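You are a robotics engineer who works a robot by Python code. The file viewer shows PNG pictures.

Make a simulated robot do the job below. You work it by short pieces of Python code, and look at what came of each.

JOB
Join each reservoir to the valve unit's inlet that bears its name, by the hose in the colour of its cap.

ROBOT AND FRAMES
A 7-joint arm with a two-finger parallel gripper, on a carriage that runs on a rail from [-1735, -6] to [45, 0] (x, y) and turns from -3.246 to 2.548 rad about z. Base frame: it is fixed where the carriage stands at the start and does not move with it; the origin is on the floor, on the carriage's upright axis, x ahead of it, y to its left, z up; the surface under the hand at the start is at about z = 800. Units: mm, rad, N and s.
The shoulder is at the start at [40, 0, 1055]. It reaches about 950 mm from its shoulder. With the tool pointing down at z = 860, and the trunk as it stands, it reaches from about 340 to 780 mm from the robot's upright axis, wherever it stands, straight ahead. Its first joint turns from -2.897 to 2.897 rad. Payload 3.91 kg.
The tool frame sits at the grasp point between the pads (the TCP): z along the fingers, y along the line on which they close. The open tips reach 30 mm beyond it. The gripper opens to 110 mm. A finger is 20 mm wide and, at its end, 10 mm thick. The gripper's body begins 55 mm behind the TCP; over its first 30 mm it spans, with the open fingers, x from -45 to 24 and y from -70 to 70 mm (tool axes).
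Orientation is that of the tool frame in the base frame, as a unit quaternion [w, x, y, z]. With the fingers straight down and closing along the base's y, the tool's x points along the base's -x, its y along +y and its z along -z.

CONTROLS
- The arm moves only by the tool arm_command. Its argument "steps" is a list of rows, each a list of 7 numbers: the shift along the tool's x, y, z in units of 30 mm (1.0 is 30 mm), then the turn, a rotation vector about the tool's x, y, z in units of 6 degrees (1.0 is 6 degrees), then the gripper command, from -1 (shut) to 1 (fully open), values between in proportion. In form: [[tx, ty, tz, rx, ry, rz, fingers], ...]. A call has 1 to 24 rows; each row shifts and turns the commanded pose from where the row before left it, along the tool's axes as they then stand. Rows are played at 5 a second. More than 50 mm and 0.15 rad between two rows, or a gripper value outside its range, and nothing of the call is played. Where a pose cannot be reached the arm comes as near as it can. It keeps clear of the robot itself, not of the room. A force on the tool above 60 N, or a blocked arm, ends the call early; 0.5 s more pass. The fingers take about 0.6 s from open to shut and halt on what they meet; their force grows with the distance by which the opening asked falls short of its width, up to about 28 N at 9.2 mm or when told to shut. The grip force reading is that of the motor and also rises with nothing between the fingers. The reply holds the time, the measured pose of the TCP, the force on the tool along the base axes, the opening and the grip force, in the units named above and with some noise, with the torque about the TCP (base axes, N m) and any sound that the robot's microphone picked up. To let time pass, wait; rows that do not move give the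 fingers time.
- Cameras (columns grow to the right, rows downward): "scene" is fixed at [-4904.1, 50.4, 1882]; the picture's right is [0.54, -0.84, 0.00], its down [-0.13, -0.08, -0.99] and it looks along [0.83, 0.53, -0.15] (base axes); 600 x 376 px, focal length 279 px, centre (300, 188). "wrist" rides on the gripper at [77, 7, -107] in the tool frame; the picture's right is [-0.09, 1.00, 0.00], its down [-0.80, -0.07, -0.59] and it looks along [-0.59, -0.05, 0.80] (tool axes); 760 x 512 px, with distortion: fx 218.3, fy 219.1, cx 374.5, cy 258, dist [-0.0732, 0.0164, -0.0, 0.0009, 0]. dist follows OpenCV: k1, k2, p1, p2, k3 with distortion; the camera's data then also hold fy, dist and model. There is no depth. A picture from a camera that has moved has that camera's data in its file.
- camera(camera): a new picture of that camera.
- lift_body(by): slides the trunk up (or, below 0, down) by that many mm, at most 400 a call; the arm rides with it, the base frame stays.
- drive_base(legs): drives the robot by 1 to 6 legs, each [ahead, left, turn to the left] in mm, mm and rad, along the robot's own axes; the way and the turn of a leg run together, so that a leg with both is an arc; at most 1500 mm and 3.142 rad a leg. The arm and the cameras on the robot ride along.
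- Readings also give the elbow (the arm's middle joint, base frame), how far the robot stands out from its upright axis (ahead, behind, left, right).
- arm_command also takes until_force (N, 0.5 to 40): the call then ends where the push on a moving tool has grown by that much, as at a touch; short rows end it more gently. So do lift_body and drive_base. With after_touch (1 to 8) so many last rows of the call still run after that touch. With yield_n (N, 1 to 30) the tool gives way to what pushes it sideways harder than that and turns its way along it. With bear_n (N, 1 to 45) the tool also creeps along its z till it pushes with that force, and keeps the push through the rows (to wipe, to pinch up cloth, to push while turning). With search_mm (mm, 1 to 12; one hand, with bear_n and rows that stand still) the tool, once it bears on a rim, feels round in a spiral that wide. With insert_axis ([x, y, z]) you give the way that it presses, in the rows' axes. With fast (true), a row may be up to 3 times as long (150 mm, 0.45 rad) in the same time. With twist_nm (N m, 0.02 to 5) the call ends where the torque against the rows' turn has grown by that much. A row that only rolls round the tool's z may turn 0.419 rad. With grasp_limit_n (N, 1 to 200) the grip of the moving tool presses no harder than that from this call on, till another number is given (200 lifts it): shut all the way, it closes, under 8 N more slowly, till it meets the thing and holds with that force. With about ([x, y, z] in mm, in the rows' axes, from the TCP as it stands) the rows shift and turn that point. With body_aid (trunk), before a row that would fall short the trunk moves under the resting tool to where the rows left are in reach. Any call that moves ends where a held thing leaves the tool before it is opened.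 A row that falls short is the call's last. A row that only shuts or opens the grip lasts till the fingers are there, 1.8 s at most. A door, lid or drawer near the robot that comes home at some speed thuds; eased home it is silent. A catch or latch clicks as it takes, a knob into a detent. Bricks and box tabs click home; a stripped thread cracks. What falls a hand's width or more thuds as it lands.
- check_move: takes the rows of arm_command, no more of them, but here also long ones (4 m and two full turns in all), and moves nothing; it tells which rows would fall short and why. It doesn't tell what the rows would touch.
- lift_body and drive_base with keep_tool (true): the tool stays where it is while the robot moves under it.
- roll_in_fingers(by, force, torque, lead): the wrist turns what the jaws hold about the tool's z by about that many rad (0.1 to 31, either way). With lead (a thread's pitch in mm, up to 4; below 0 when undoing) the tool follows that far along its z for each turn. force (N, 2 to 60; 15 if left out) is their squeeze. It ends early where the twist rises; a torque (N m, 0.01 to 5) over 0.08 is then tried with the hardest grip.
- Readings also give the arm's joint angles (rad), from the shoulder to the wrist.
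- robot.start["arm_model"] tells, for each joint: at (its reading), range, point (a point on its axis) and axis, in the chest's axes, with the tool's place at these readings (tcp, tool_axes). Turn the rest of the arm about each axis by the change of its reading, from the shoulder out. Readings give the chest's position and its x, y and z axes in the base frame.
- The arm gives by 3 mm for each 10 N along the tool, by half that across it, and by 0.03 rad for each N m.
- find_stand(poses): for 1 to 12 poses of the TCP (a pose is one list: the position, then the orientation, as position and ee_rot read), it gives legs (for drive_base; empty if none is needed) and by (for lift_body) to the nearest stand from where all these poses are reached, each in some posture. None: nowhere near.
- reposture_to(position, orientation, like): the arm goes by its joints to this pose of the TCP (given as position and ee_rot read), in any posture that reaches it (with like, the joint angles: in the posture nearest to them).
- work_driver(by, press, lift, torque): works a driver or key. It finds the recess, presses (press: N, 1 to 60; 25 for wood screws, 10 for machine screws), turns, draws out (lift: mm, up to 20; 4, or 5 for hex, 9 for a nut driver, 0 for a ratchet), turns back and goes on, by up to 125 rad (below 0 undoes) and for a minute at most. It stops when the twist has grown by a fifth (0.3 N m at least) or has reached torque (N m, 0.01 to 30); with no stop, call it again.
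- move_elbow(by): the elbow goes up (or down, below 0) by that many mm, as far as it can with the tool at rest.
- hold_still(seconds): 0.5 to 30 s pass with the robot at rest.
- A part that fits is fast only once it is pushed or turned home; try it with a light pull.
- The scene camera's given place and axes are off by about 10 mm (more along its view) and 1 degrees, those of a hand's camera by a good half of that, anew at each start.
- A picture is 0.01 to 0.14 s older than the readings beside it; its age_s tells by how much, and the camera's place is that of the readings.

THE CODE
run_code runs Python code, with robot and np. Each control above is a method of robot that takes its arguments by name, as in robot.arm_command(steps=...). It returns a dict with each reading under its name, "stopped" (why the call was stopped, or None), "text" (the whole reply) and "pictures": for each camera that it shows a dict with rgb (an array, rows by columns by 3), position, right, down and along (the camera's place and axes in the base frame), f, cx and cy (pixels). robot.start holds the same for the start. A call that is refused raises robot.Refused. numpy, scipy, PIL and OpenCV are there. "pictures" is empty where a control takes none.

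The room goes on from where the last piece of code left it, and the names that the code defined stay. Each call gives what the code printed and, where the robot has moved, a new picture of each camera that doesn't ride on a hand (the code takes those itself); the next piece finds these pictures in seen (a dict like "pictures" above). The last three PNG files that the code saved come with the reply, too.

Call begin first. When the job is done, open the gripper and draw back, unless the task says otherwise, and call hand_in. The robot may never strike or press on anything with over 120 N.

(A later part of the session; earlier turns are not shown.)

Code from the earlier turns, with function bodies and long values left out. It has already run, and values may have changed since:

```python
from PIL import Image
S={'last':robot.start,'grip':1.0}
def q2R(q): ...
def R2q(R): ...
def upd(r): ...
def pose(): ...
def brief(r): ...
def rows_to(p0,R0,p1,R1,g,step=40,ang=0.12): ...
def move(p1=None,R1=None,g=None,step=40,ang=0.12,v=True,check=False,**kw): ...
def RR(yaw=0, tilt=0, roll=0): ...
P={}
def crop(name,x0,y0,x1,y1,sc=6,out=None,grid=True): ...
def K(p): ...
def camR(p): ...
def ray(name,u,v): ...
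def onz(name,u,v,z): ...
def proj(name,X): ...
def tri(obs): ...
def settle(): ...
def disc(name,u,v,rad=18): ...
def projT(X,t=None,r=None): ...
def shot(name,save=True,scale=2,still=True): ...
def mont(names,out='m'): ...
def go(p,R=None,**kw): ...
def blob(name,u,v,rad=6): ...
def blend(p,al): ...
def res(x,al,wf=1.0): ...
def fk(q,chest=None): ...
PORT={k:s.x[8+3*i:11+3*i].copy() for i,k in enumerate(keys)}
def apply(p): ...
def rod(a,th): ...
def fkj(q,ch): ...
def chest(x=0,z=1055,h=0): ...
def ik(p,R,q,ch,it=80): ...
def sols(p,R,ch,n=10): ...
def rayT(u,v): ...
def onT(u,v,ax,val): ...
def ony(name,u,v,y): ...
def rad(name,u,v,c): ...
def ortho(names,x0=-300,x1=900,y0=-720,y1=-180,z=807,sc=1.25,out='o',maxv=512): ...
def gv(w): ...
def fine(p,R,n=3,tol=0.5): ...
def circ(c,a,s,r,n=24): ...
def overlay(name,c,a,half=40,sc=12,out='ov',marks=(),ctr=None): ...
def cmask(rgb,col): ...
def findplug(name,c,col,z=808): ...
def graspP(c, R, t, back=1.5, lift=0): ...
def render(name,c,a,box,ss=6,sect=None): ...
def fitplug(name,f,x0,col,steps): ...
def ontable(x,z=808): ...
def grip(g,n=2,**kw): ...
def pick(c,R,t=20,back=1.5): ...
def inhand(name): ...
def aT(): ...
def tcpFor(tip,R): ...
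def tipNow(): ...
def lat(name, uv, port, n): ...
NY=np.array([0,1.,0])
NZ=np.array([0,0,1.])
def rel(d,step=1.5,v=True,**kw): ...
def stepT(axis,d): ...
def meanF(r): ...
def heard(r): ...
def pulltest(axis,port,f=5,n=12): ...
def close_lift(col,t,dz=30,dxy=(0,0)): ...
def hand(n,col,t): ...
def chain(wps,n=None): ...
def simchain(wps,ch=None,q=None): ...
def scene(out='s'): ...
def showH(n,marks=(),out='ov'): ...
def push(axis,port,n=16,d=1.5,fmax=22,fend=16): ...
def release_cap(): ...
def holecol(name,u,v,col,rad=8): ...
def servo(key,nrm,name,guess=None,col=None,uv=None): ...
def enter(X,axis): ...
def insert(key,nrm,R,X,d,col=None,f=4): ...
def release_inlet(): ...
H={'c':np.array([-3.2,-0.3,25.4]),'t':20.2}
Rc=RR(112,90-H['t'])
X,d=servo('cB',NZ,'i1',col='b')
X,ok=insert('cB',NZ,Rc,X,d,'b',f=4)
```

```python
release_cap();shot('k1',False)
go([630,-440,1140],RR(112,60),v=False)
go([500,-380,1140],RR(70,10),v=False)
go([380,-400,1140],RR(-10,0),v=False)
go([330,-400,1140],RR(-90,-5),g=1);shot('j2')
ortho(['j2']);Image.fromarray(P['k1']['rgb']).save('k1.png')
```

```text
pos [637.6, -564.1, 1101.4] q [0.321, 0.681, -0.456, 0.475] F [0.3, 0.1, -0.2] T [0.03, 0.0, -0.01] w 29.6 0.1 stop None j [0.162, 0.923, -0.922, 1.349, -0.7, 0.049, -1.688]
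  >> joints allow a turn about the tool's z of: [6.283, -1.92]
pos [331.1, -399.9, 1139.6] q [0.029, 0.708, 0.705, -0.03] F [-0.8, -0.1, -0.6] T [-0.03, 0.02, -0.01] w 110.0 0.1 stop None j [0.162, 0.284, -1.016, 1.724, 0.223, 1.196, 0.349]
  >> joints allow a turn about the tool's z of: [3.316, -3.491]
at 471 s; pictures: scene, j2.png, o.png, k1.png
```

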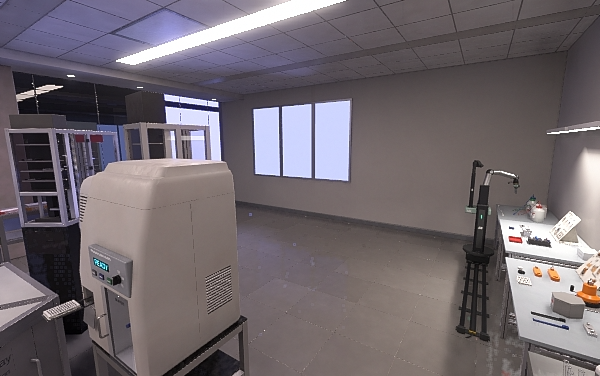

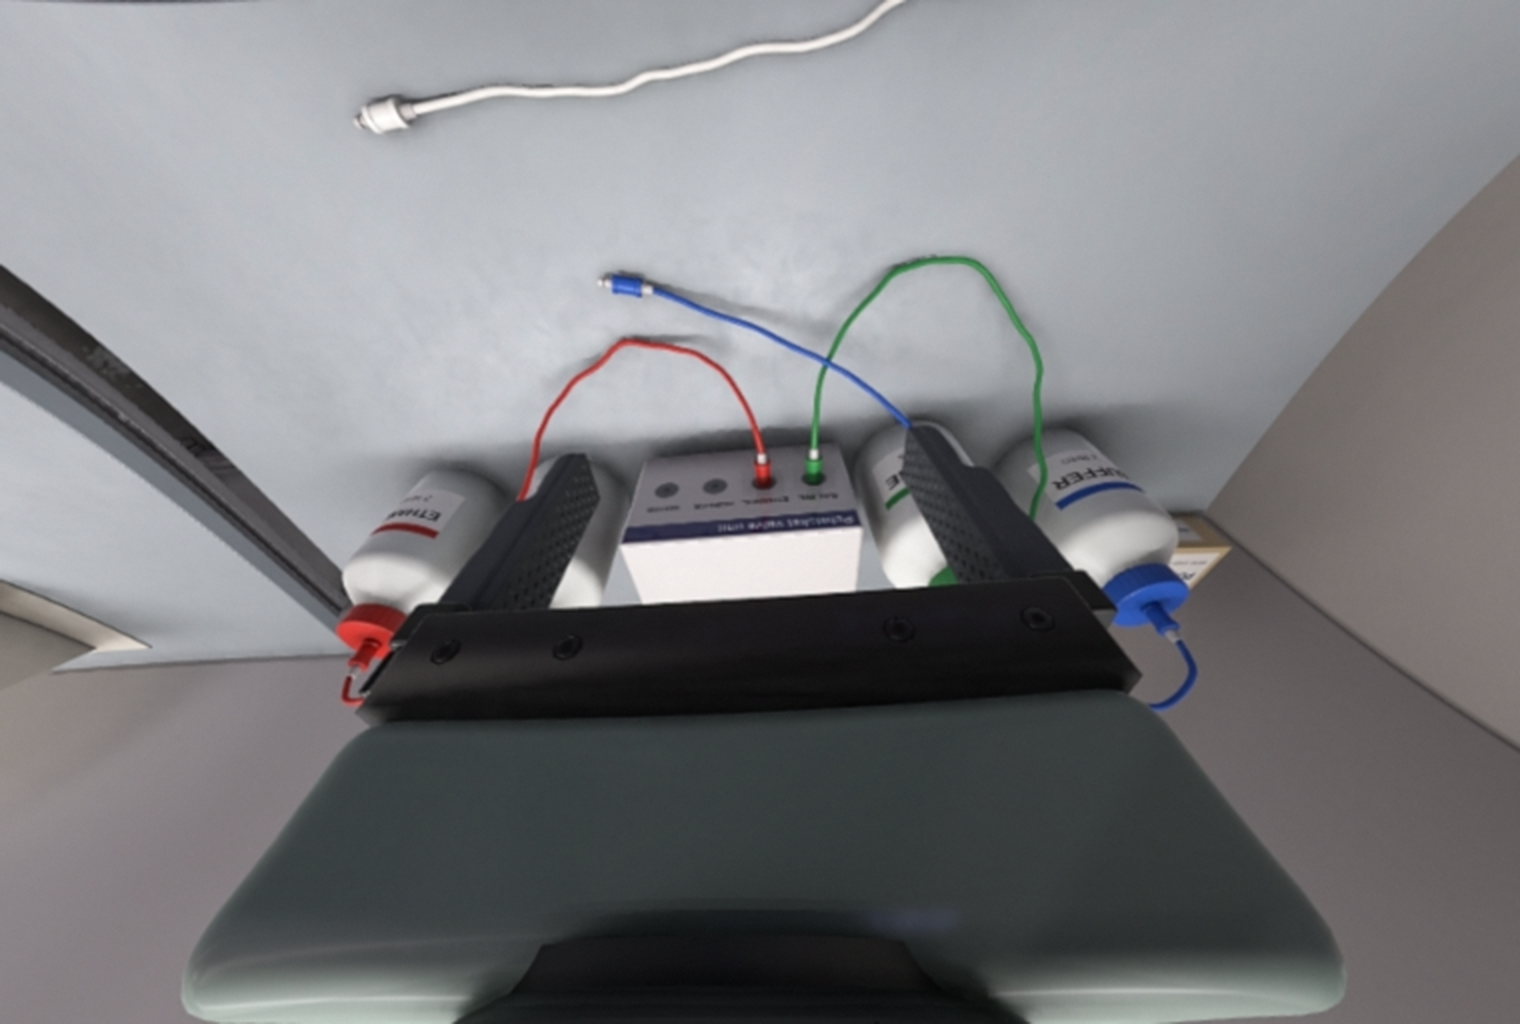

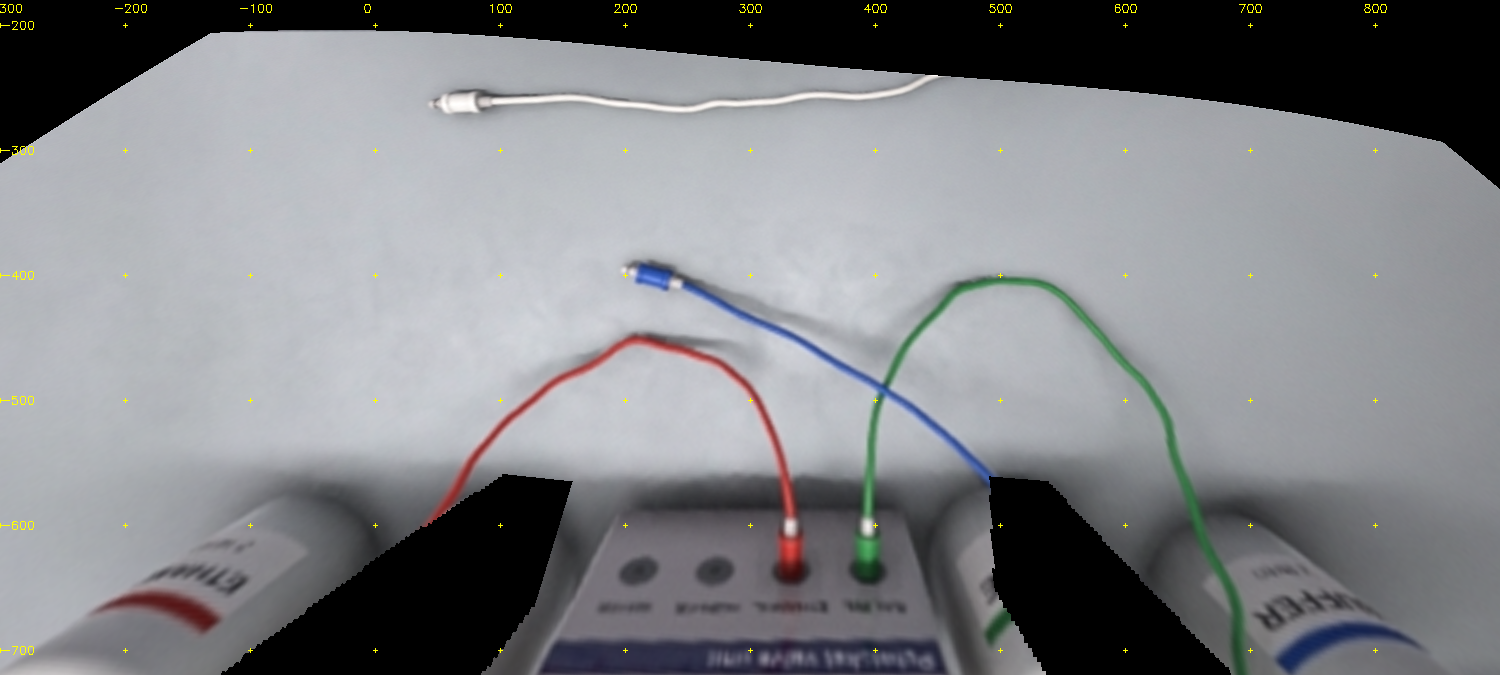

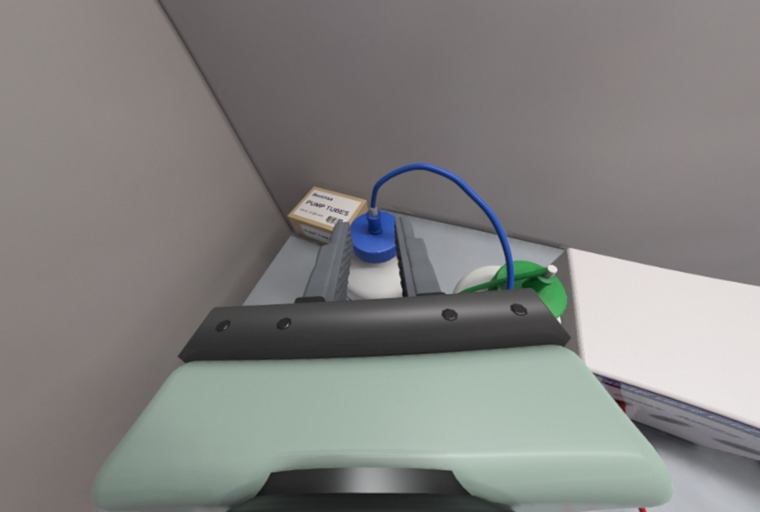

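```python
x,e=fitplug('j2',ontable,[222,-400,168],'b',[2,2,4]);print(x,e)
go([222,-425,900],RR(-100,-15),g=gv(60),v=False);shot('p0',False)
def free(x):
    yw,pt=np.radians(x[2]),np.radians(x[3]);return np.array([x[0],x[1],x[4] if len(x)>4 else 809+12*np.sin(abs(pt))]),np.array([np.cos(yw)*np.cos(pt),np.sin(yw)*np.cos(pt),np.sin(pt)])
x0_,e=fitplug('p0',lambda x:ontable(x,809),x,'b',[2,2,4]);print(x0_,e)
overlay('p0',*ontable(x0_,809),half=45,sc=8,out='ov2')
R=RR(x[2]-360,-20)
go([232,-402,940],R,g=gv(36),v=False)
go(graspP([x[0],x[1],808],R,20,lift=45),R,until_force=4)
shot('p1')
x,e=fitplug('p1',lambda x:ontable(x,809),x,'b',[2,2,4]);print(x,e)
overlay('p1',*ontable(x,809),half=32,sc=11)
```

```text
[ 223.669 -400.702  165.15 ] 0.014407827861943476
[ 223.539 -399.813  164.617] 0.01900299305024992
pos [232.6, -404.1, 876.7] q [-0.023, 0.977, -0.125, -0.172] F [-0.6, -0.1, 0.5] T [0.01, 0.03, 0.01] w 35.8 0.0 stop None j [0.23, 1.08, -1.22, 1.963, 0.808, 1.059, 1.571]
  >> joints allow a turn about the tool's z of: [1.745, -6.283]
[ 222.833 -401.211  165.156] 0.09999718024452486
at 480 s; pictures: scene, ov2.png, p1.png, ov.png
```

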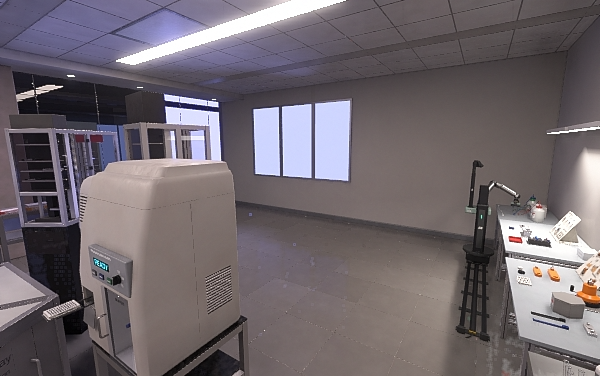

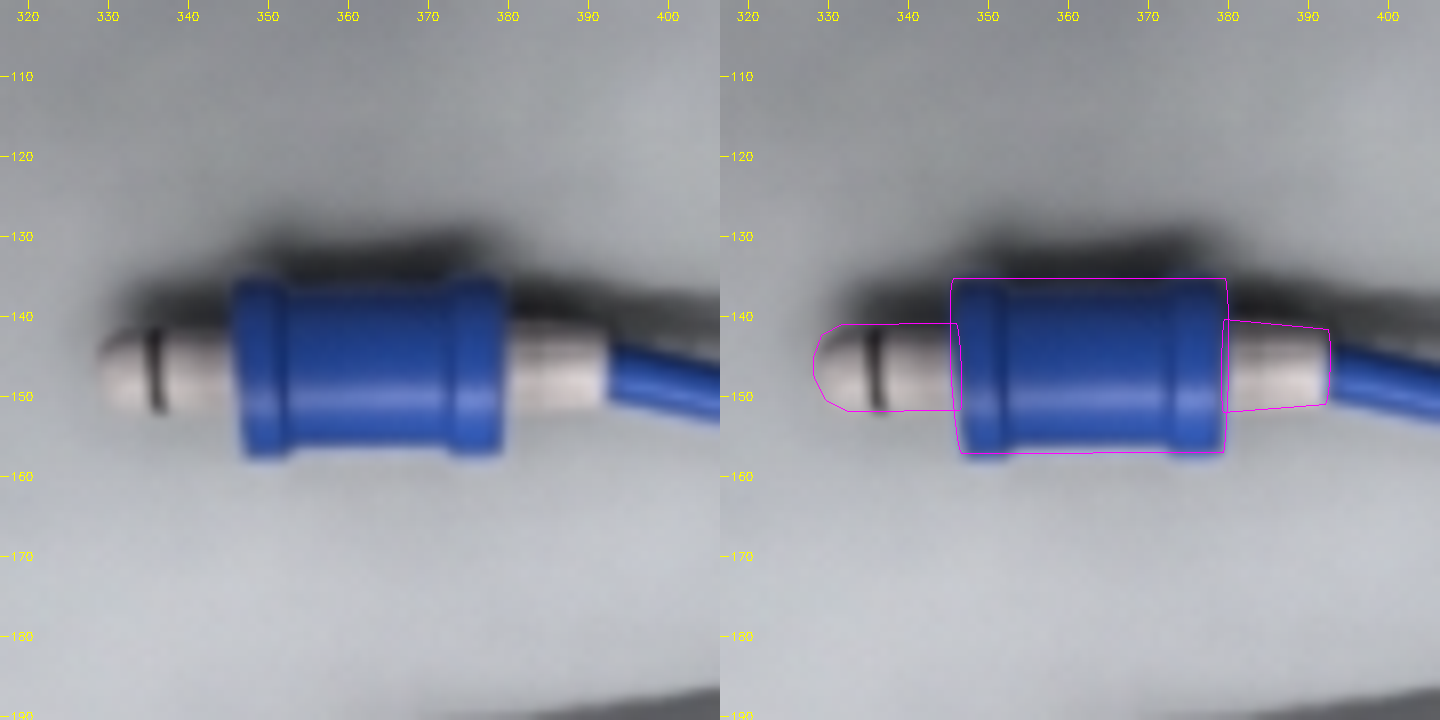

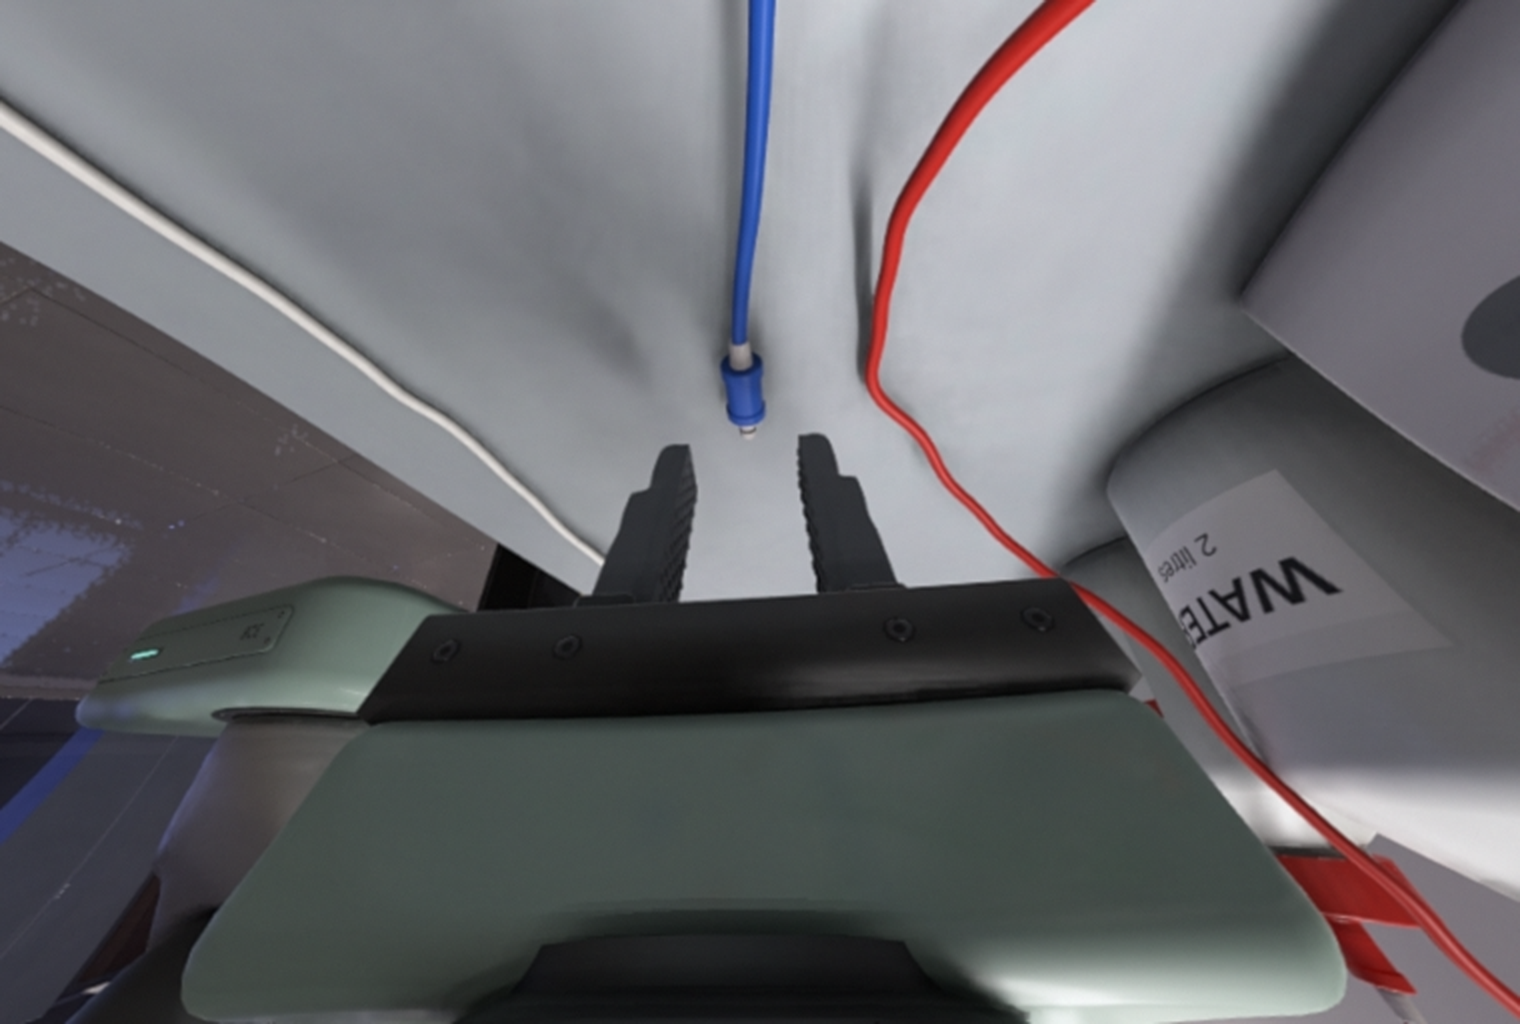

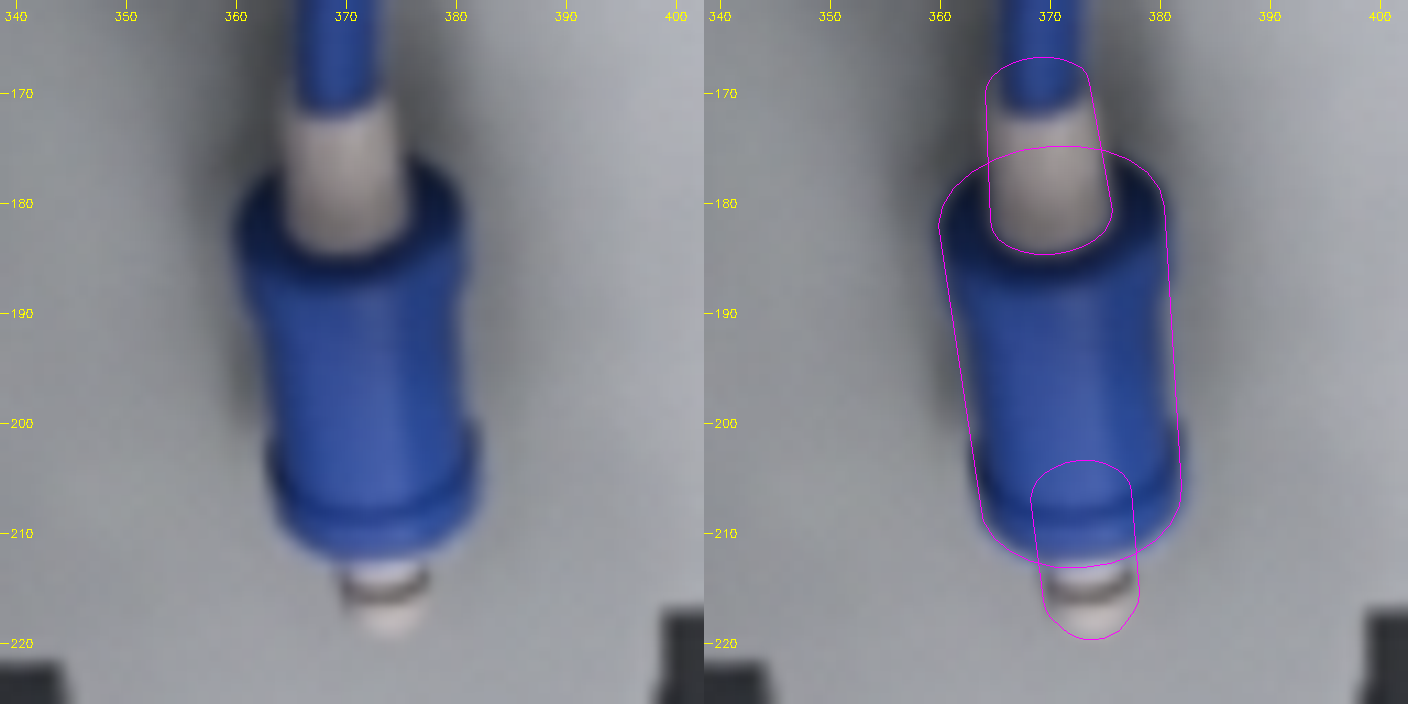

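```python
R=RR(x[2]-360,-20)
if pick([223.3,-400.8,808],R,20): xh=close_lift('b',20)
print(S['last']['elbow'])
```

```text
err [ 0.7 -1.3 -0.3]
pos [234.8, -405.7, 831.7] q [-0.024, 0.976, -0.129, -0.173] F [0.4, 0.3, -0.4] T [-0.02, 0.0, 0.0] w 35.8 0.0 stop stopped in row 7: the force on the tool changed by as much as was asked; the commanded pose now lies on the row's line, as far along as the tool got j [0.269, 1.15, -1.145, 1.955, 0.885, 1.005, 1.564]
  >> joints allow a turn about the tool's z of: [1.571, -6.109]
  >> stopped in row 7: the force on the tool changed by as much as was asked; the commanded pose now lies on the row's line, as far along as the tool got
vs planned [ 1.6 -2.3 -0.4]
grip 15.4 27.5 [-0.5, -0.3, -0.2]
in hand [-3.933 24.811 21.17  -0.199] 0.156 w 15.4
[412.7, -117.2, 1212.7]
at 489 s; pictures: scene, ov.png
```

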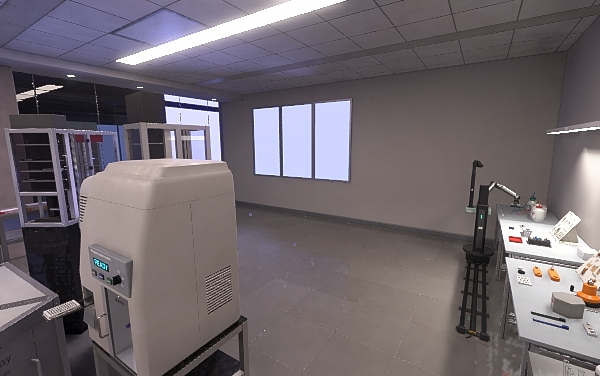

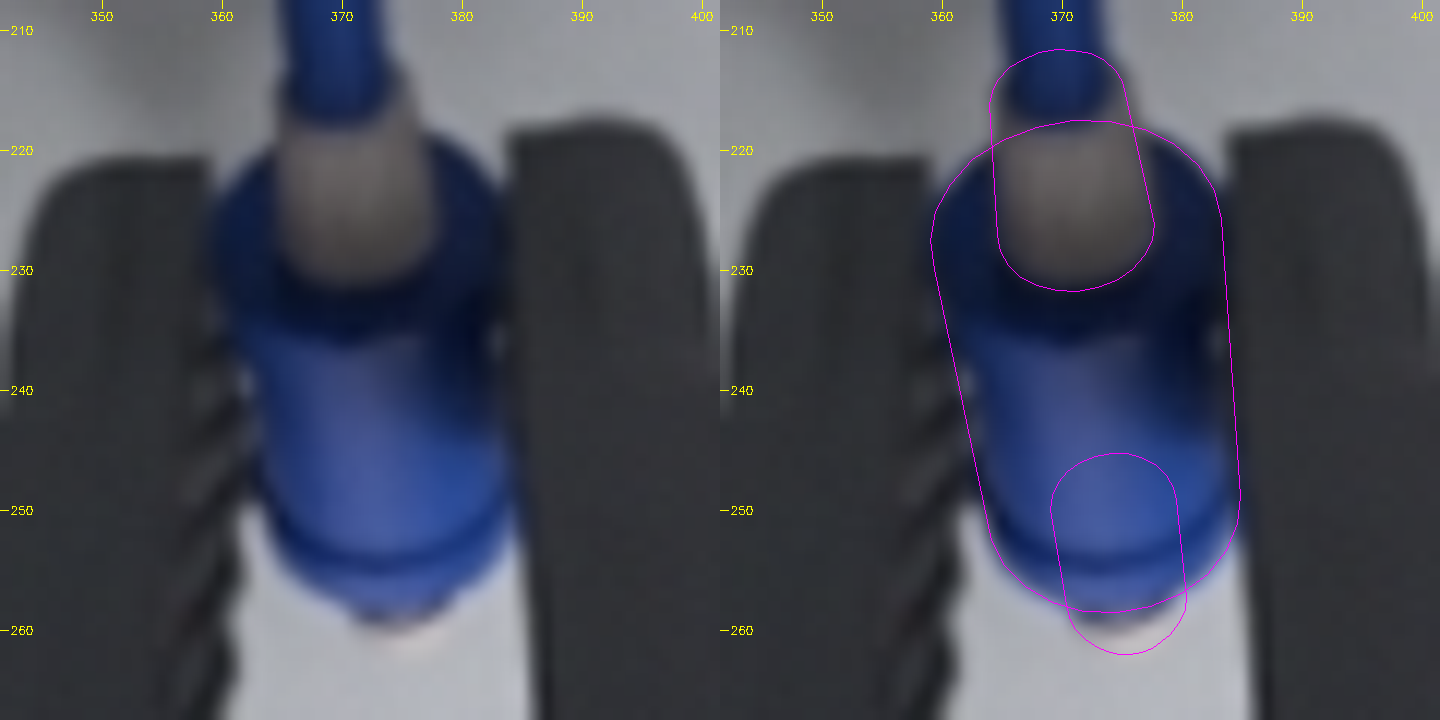

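```python
H={'c':np.array([-4.4,-0.2,25.7]),'t':20.8}
go([250,-420,915],RR(-170,-20),step=10,ang=.06,until_force=3,v=False)
go([281,-470,915],RR(-90,-20),step=10,ang=.08,until_force=3)
R=RR(-90,-H['t'])
go(tcpFor(PORT['B']+[0,27,0],R),R,step=10,until_force=4)
shot('i1');X,d=servo('B',NY,'i1');showH('i1',[X])
```

```text
pos [281.6, -469.9, 915.7] q [0.123, 0.698, 0.695, -0.119] F [0.8, -0.5, 0.6] T [-0.01, -0.01, -0.03] w 15.4 28.5 stop None j [0.571, 0.562, -0.668, 2.049, 0.557, 0.363, -0.028]
  >> joints allow a turn about the tool's z of: [3.491, -4.363]
pos [280.4, -524.7, 890.5] q [0.128, 0.694, 0.697, -0.129] F [-1.1, -0.1, -0.5] T [-0.01, -0.02, -0.06] w 15.4 28.5 stop None j [0.71, 0.681, -0.581, 1.902, 0.593, 0.358, -0.086]
  >> joints allow a turn about the tool's z of: [3.491, -4.363]
hole [378.3 275.7] [ 280.5 -590.8  869.3] rel port [-0.2  0.  -0.3] from tip [  0.5 -26.4   0.9]
at 500 s; pictures: scene, i1.png, ov.png
```

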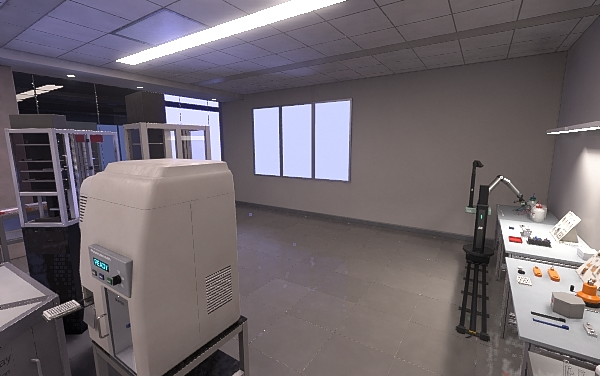

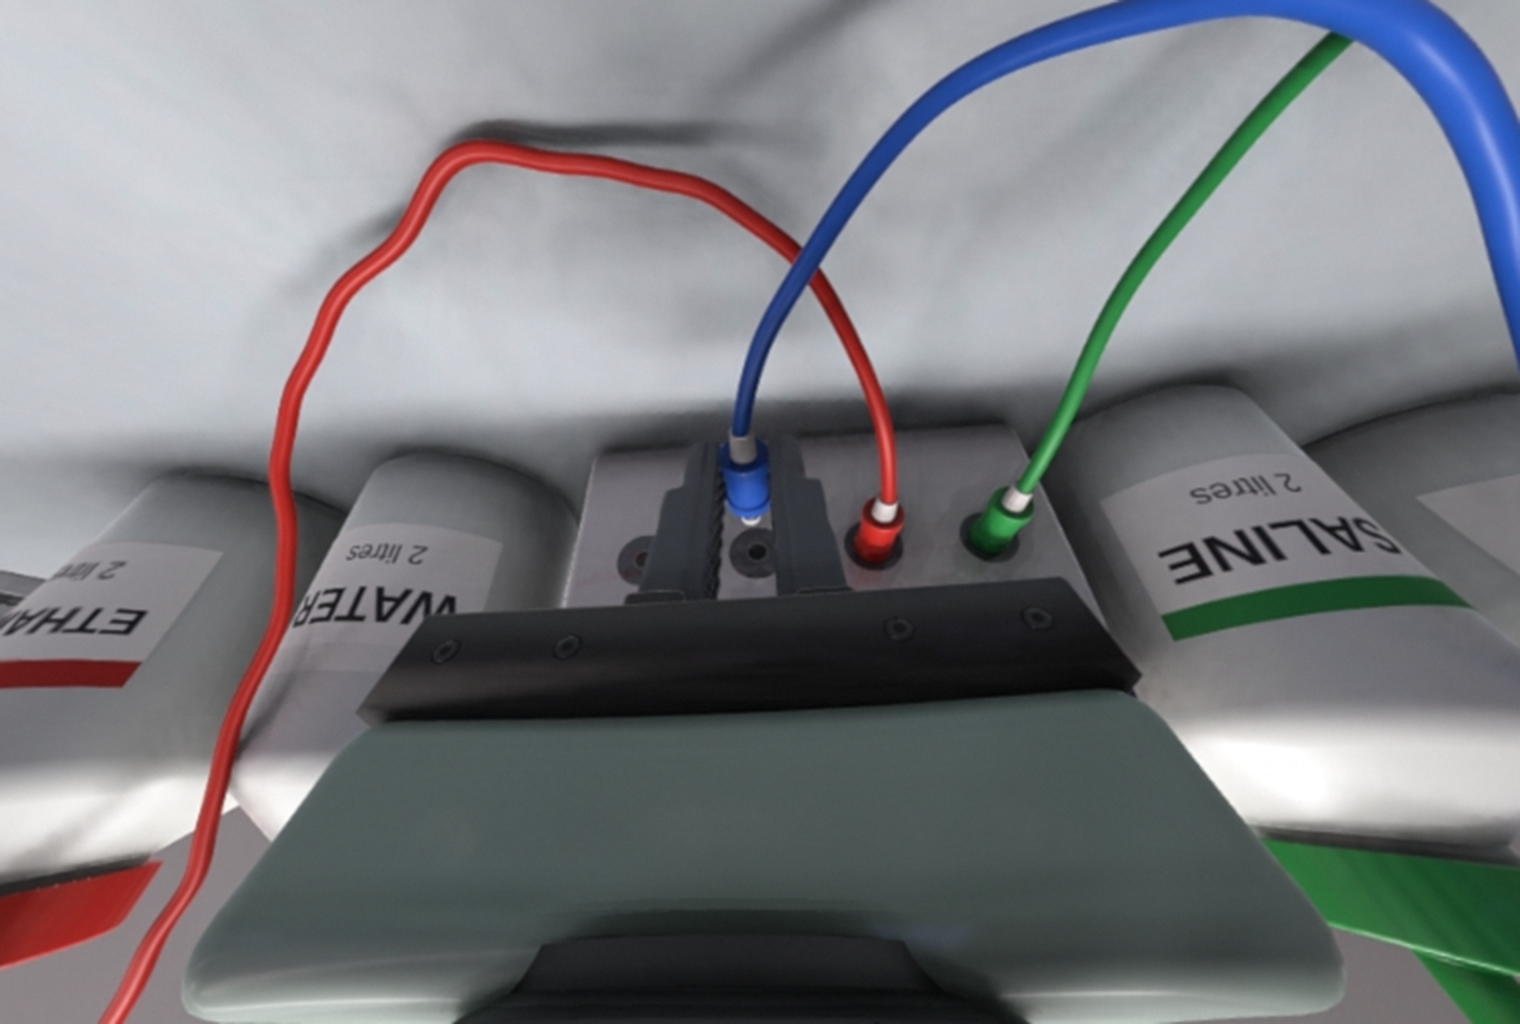

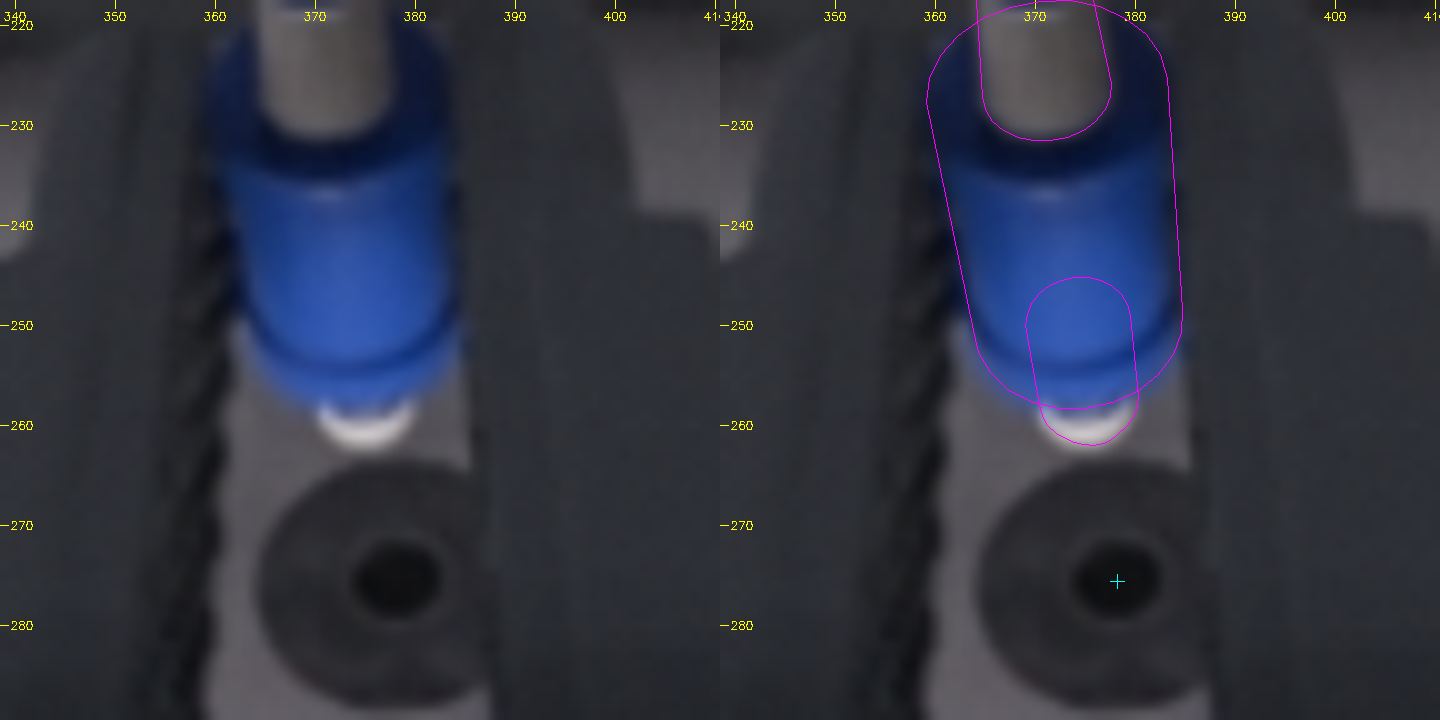

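```python
X,ok=insert('B',NY,R,X,d,f=5)
```

```text
[-1.7  0.9 -0.6]
hole [380.7 271.7] [ 281.4 -590.8  869.7] rel port [0.7 0.  0.1] from tip [  3.1 -17.4   1.8]
off
at 502 s; pictures: scene, ov2.png
```

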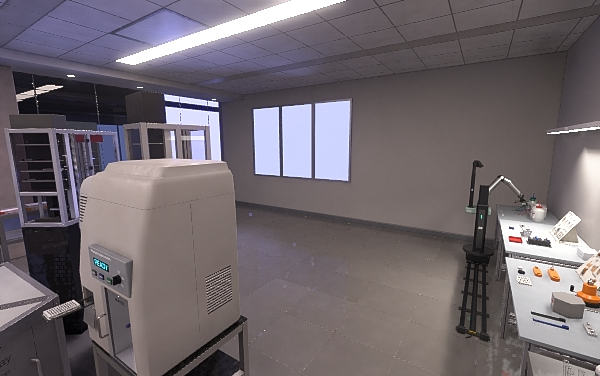

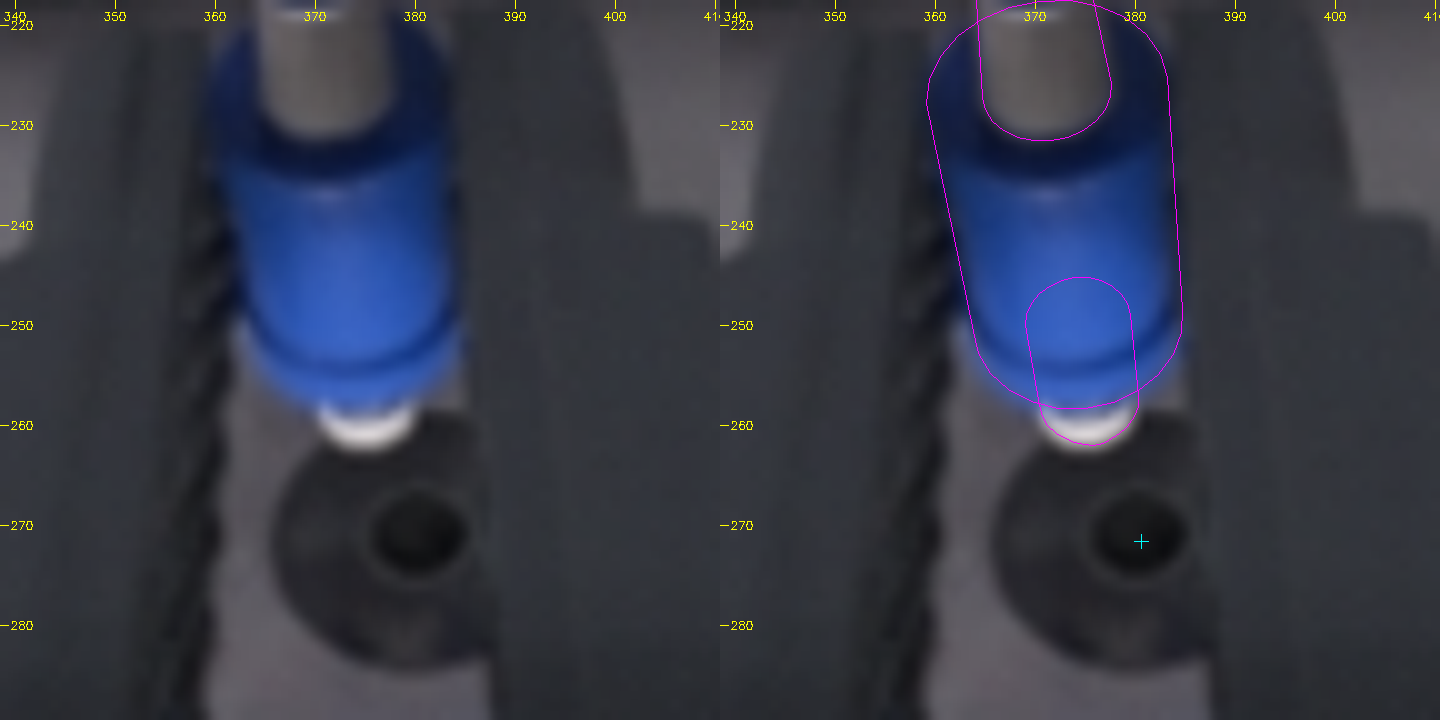

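```python
X,d=servo('B',NY,'i2',uv=(380.2,270.9))
dep=enter(X,[0,-1,0]);ok=False
if dep>3 and push([0,-1,0],X): ok=pulltest([0,-1,0],X,f=5)
shot('i3',False);showH('i3',[X])
```

```text
hole [380.2 270.9] [ 280.9 -590.8  868.9] rel port [ 0.2  0.  -0.7] from tip [  2.6 -17.4   1. ]
lateral [-0.4  0.   0.6]
tip [-1.4  5.4 -0.1]
stopped True tip [-1.9 -0.7 -0.6] ["stopped in row 6: the force on the tool changed by as much as was asked; the commanded pose now lies on the row's line, as far along as the tool got"]
at 508 s; pictures: scene, ov.png
```

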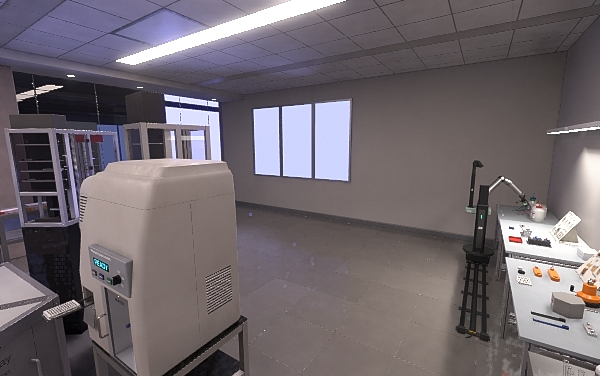

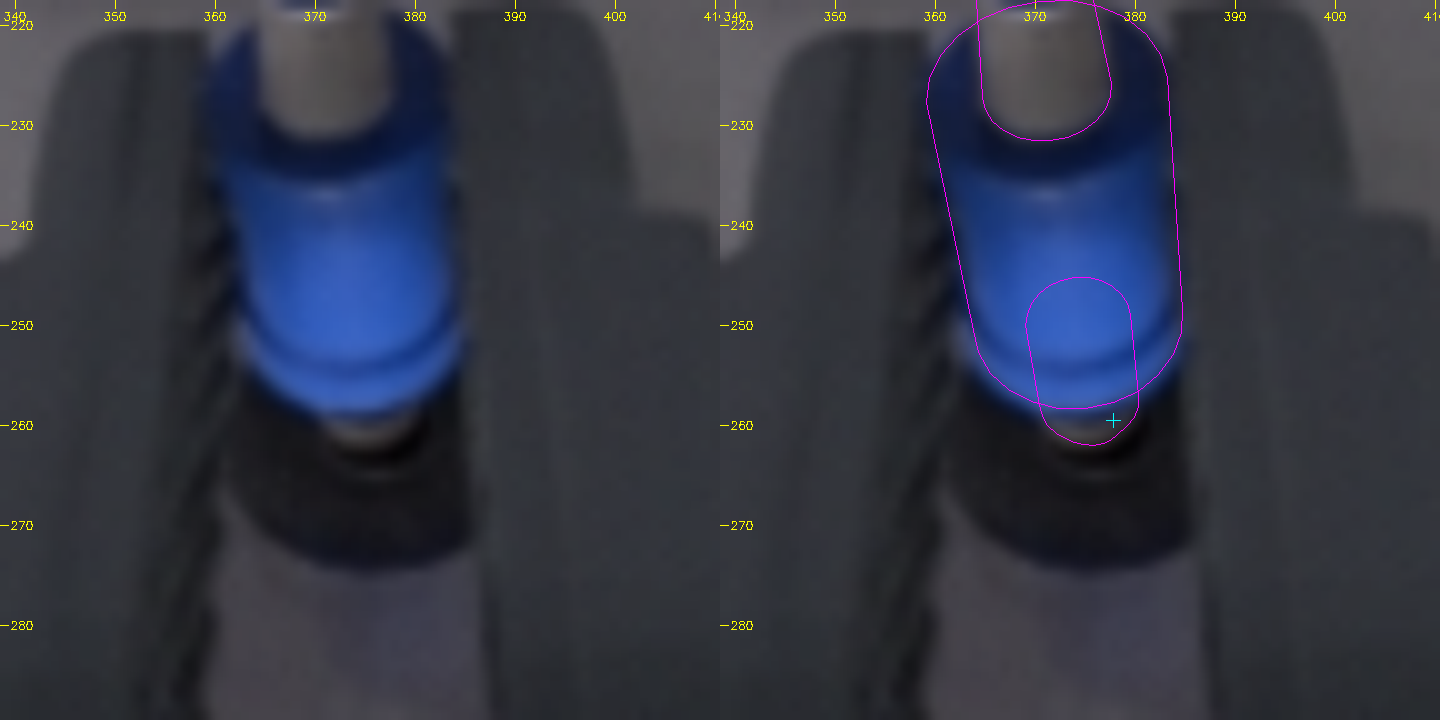

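```python
stepT(np.array([1.8,1.0,0.8]),1);print((tipNow()-X).round(1))
r=rel([0,-12,0],until_force=4,v=False);settle();print((tipNow()-X).round(1))
ok=False
if (tipNow()-X)[1]<-3 and push([0,-1,0],X): ok=pulltest([0,-1,0],X,f=5)
shot('i3',False);showH('i3',[X])
```

```text
[ 1.2  1.8 -0.4]
[ 0.1 -2.   0. ]
at 511 s; pictures: scene, ov.png
```

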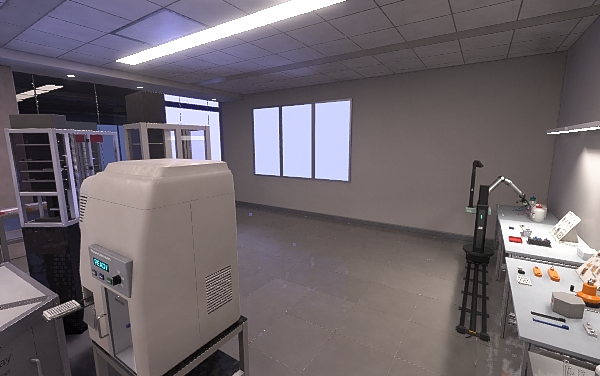

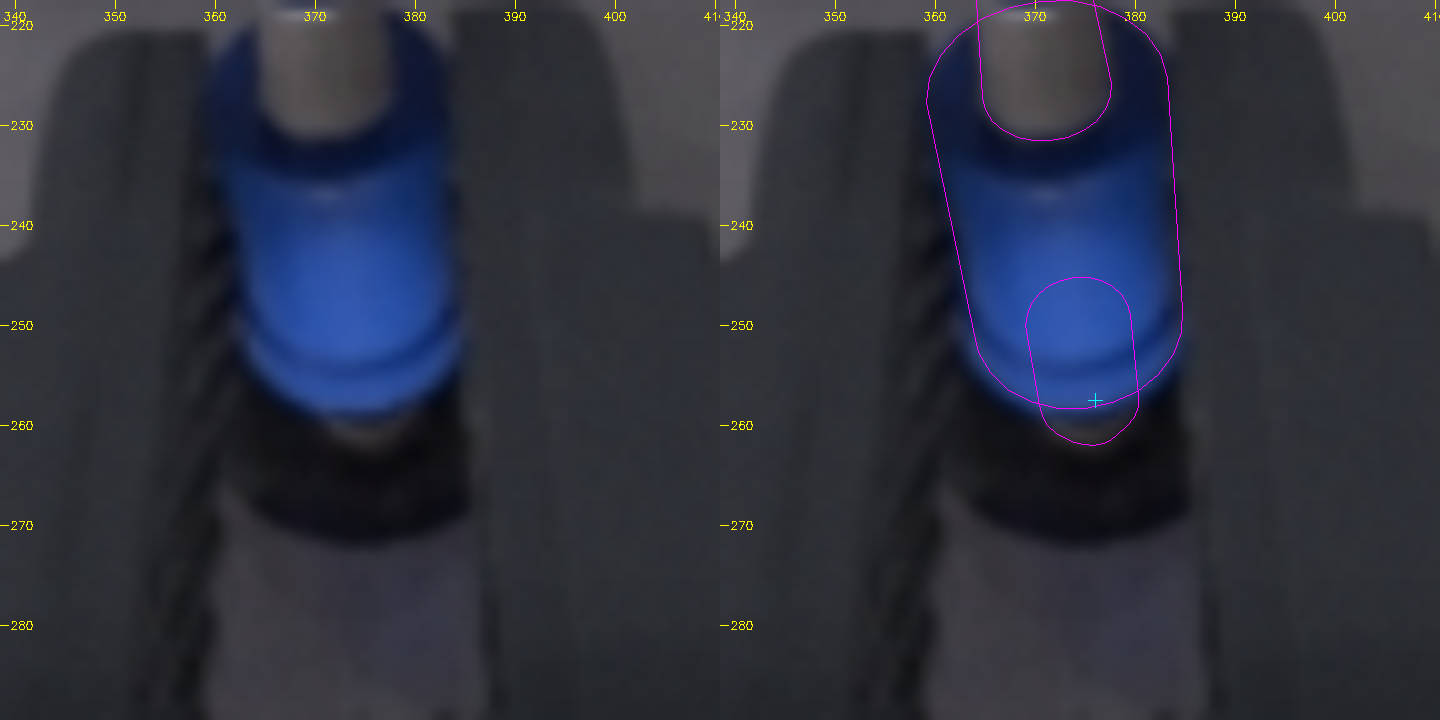

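```python
ok=False
if push([0,-1,0],X,fmax=20): ok=pulltest([0,-1,0],X,f=5)
shot('i3',False);showH('i3',[X])
```

```text
0 [ 1.7 -2.3  1.1] [-1.4  1.4  0.8] 15.3 []
1 [ 1.8 -4.2  1.3] [-0.5  3.   0.2] 15.3 []
2 [ 0.  -4.6  1.8] [-1.6  4.2  0. ] 15.3 []
3 [ 0.1 -6.3  1.6] [-0.3  2.9 -0.1] 15.3 []
4 [ 1.1 -7.9  1.4] [0.3 5.2 0.4] 15.3 []
5 [ 1.  -8.2  1.3] [-0.1  6.5  0.6] 15.3 []
6 [ 0.2 -8.9  0.9] [0.3 9.  2.8] 15.3 []
7 [ 0.3 -9.8  1.4] [-0.5 11.1  1.2] 15.3 []
8 [  0.9 -12.2   1.6] [-0.2  9.1  1. ] 15.3 ['heard: snap']
9 [  0.5 -13.3   0.9] [-0.5  9.2  1.1] 15.3 []
10 [  0.6 -13.3   0.9] [-1.  11.9  2.1] 15.3 []
11 [  0.5 -13.4   0.9] [-0.7 14.9  0.4] 15.3 []
12 [  0.6 -13.4   0.9] [-1.6 17.4  2.8] 15.3 []
 pull [  0.7 -13.5   0.9] [-1.1 15.1  2.4] []
 pull [  0.4 -13.5   0.9] [-1.  11.6  0.1] []
 pull [  0.5 -13.4   1. ] [-1.1  8.1 -0.6] []
 pull [  0.6 -13.4   0.9] [-0.5  3.  -1.8] []
 pull [  0.5 -13.4   1. ] [-0.3  0.  -2.5] []
 pull [  0.6 -13.3   1.1] [ 0.6 -2.3 -3.1] []
 pull [  0.6 -13.3   1.1] [ 0.7 -5.7 -3.9] []
held [  0.5 -13.3   1.1] [-0.2 -0.1 -2.7]
at 532 s; pictures: scene, ov.png
```

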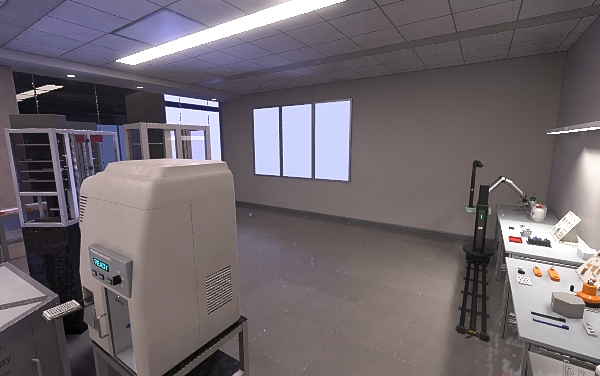

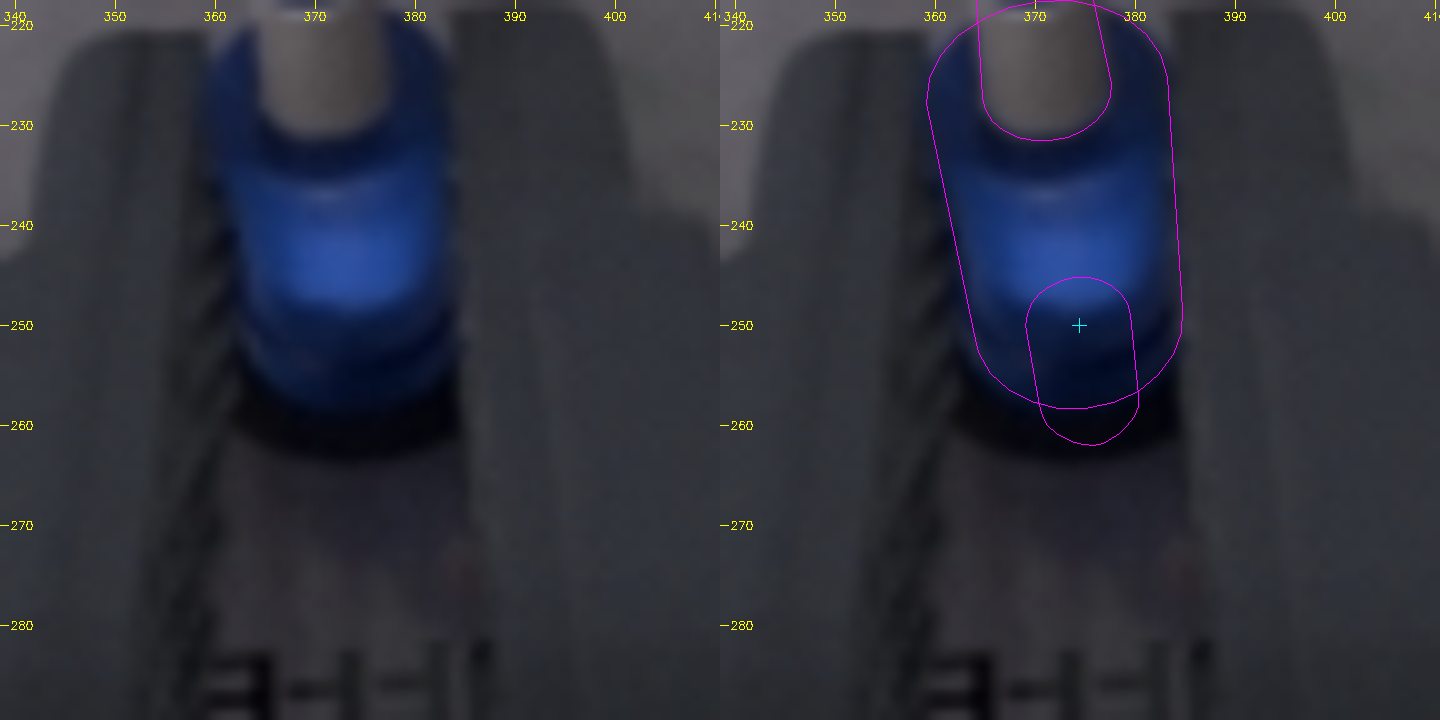

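```python
release_inlet();shot('j1',False)
go([300,-380,1120],RR(-120,-10),g=gv(36),v=False);shot('j2',False)
r=upd(robot.drive_base(legs=[[-340,0,0]]));print(r['robot x, y, heading'],r['stopped'])
R=RR(-180,-15);g=graspP([70,-262,808],R,15)
go(g+[0,-30,150],R)
go(g+[0,0,45],R,until_force=4)
shot('p1',False);mont(['j1','j2','p1'])
overlay('p1',*ontable([70,-262,180],809),half=32,sc=11)
```

```text
pos [281.4, -513.1, 984.9] q [0.128, 0.697, 0.694, -0.127] F [-0.6, 0.0, -0.4] T [0.0, -0.03, 0.01] w 30.1 0.0 stop None j [0.559, 0.529, -0.763, 1.88, 0.438, 0.552, 0.049]
  >> joints allow a turn about the tool's z of: [3.491, -4.189]
[-294.9, 3.0, -0.003] None
pos [78.7, -292.5, 982.3] q [0.001, 0.992, -0.001, -0.13] F [0.3, -0.7, -0.3] T [-0.01, -0.02, -0.02] w 36.0 0.0 stop None j [-0.227, 0.791, -1.241, 1.881, 0.569, 1.194, 1.911]
  >> joints allow a turn about the tool's z of: [1.571, -5.76]
pos [77.4, -262.1, 877.5] q [0.001, 0.991, -0.001, -0.131] F [0.1, 0.0, -0.4] T [0.0, -0.01, -0.01] w 36.0 0.0 stop None j [-0.215, 0.911, -1.084, 2.005, 0.738, 0.991, 1.876]
  >> joints allow a turn about the tool's z of: [1.396, -6.283]
at 551 s; pictures: scene, m.png, ov.png
```

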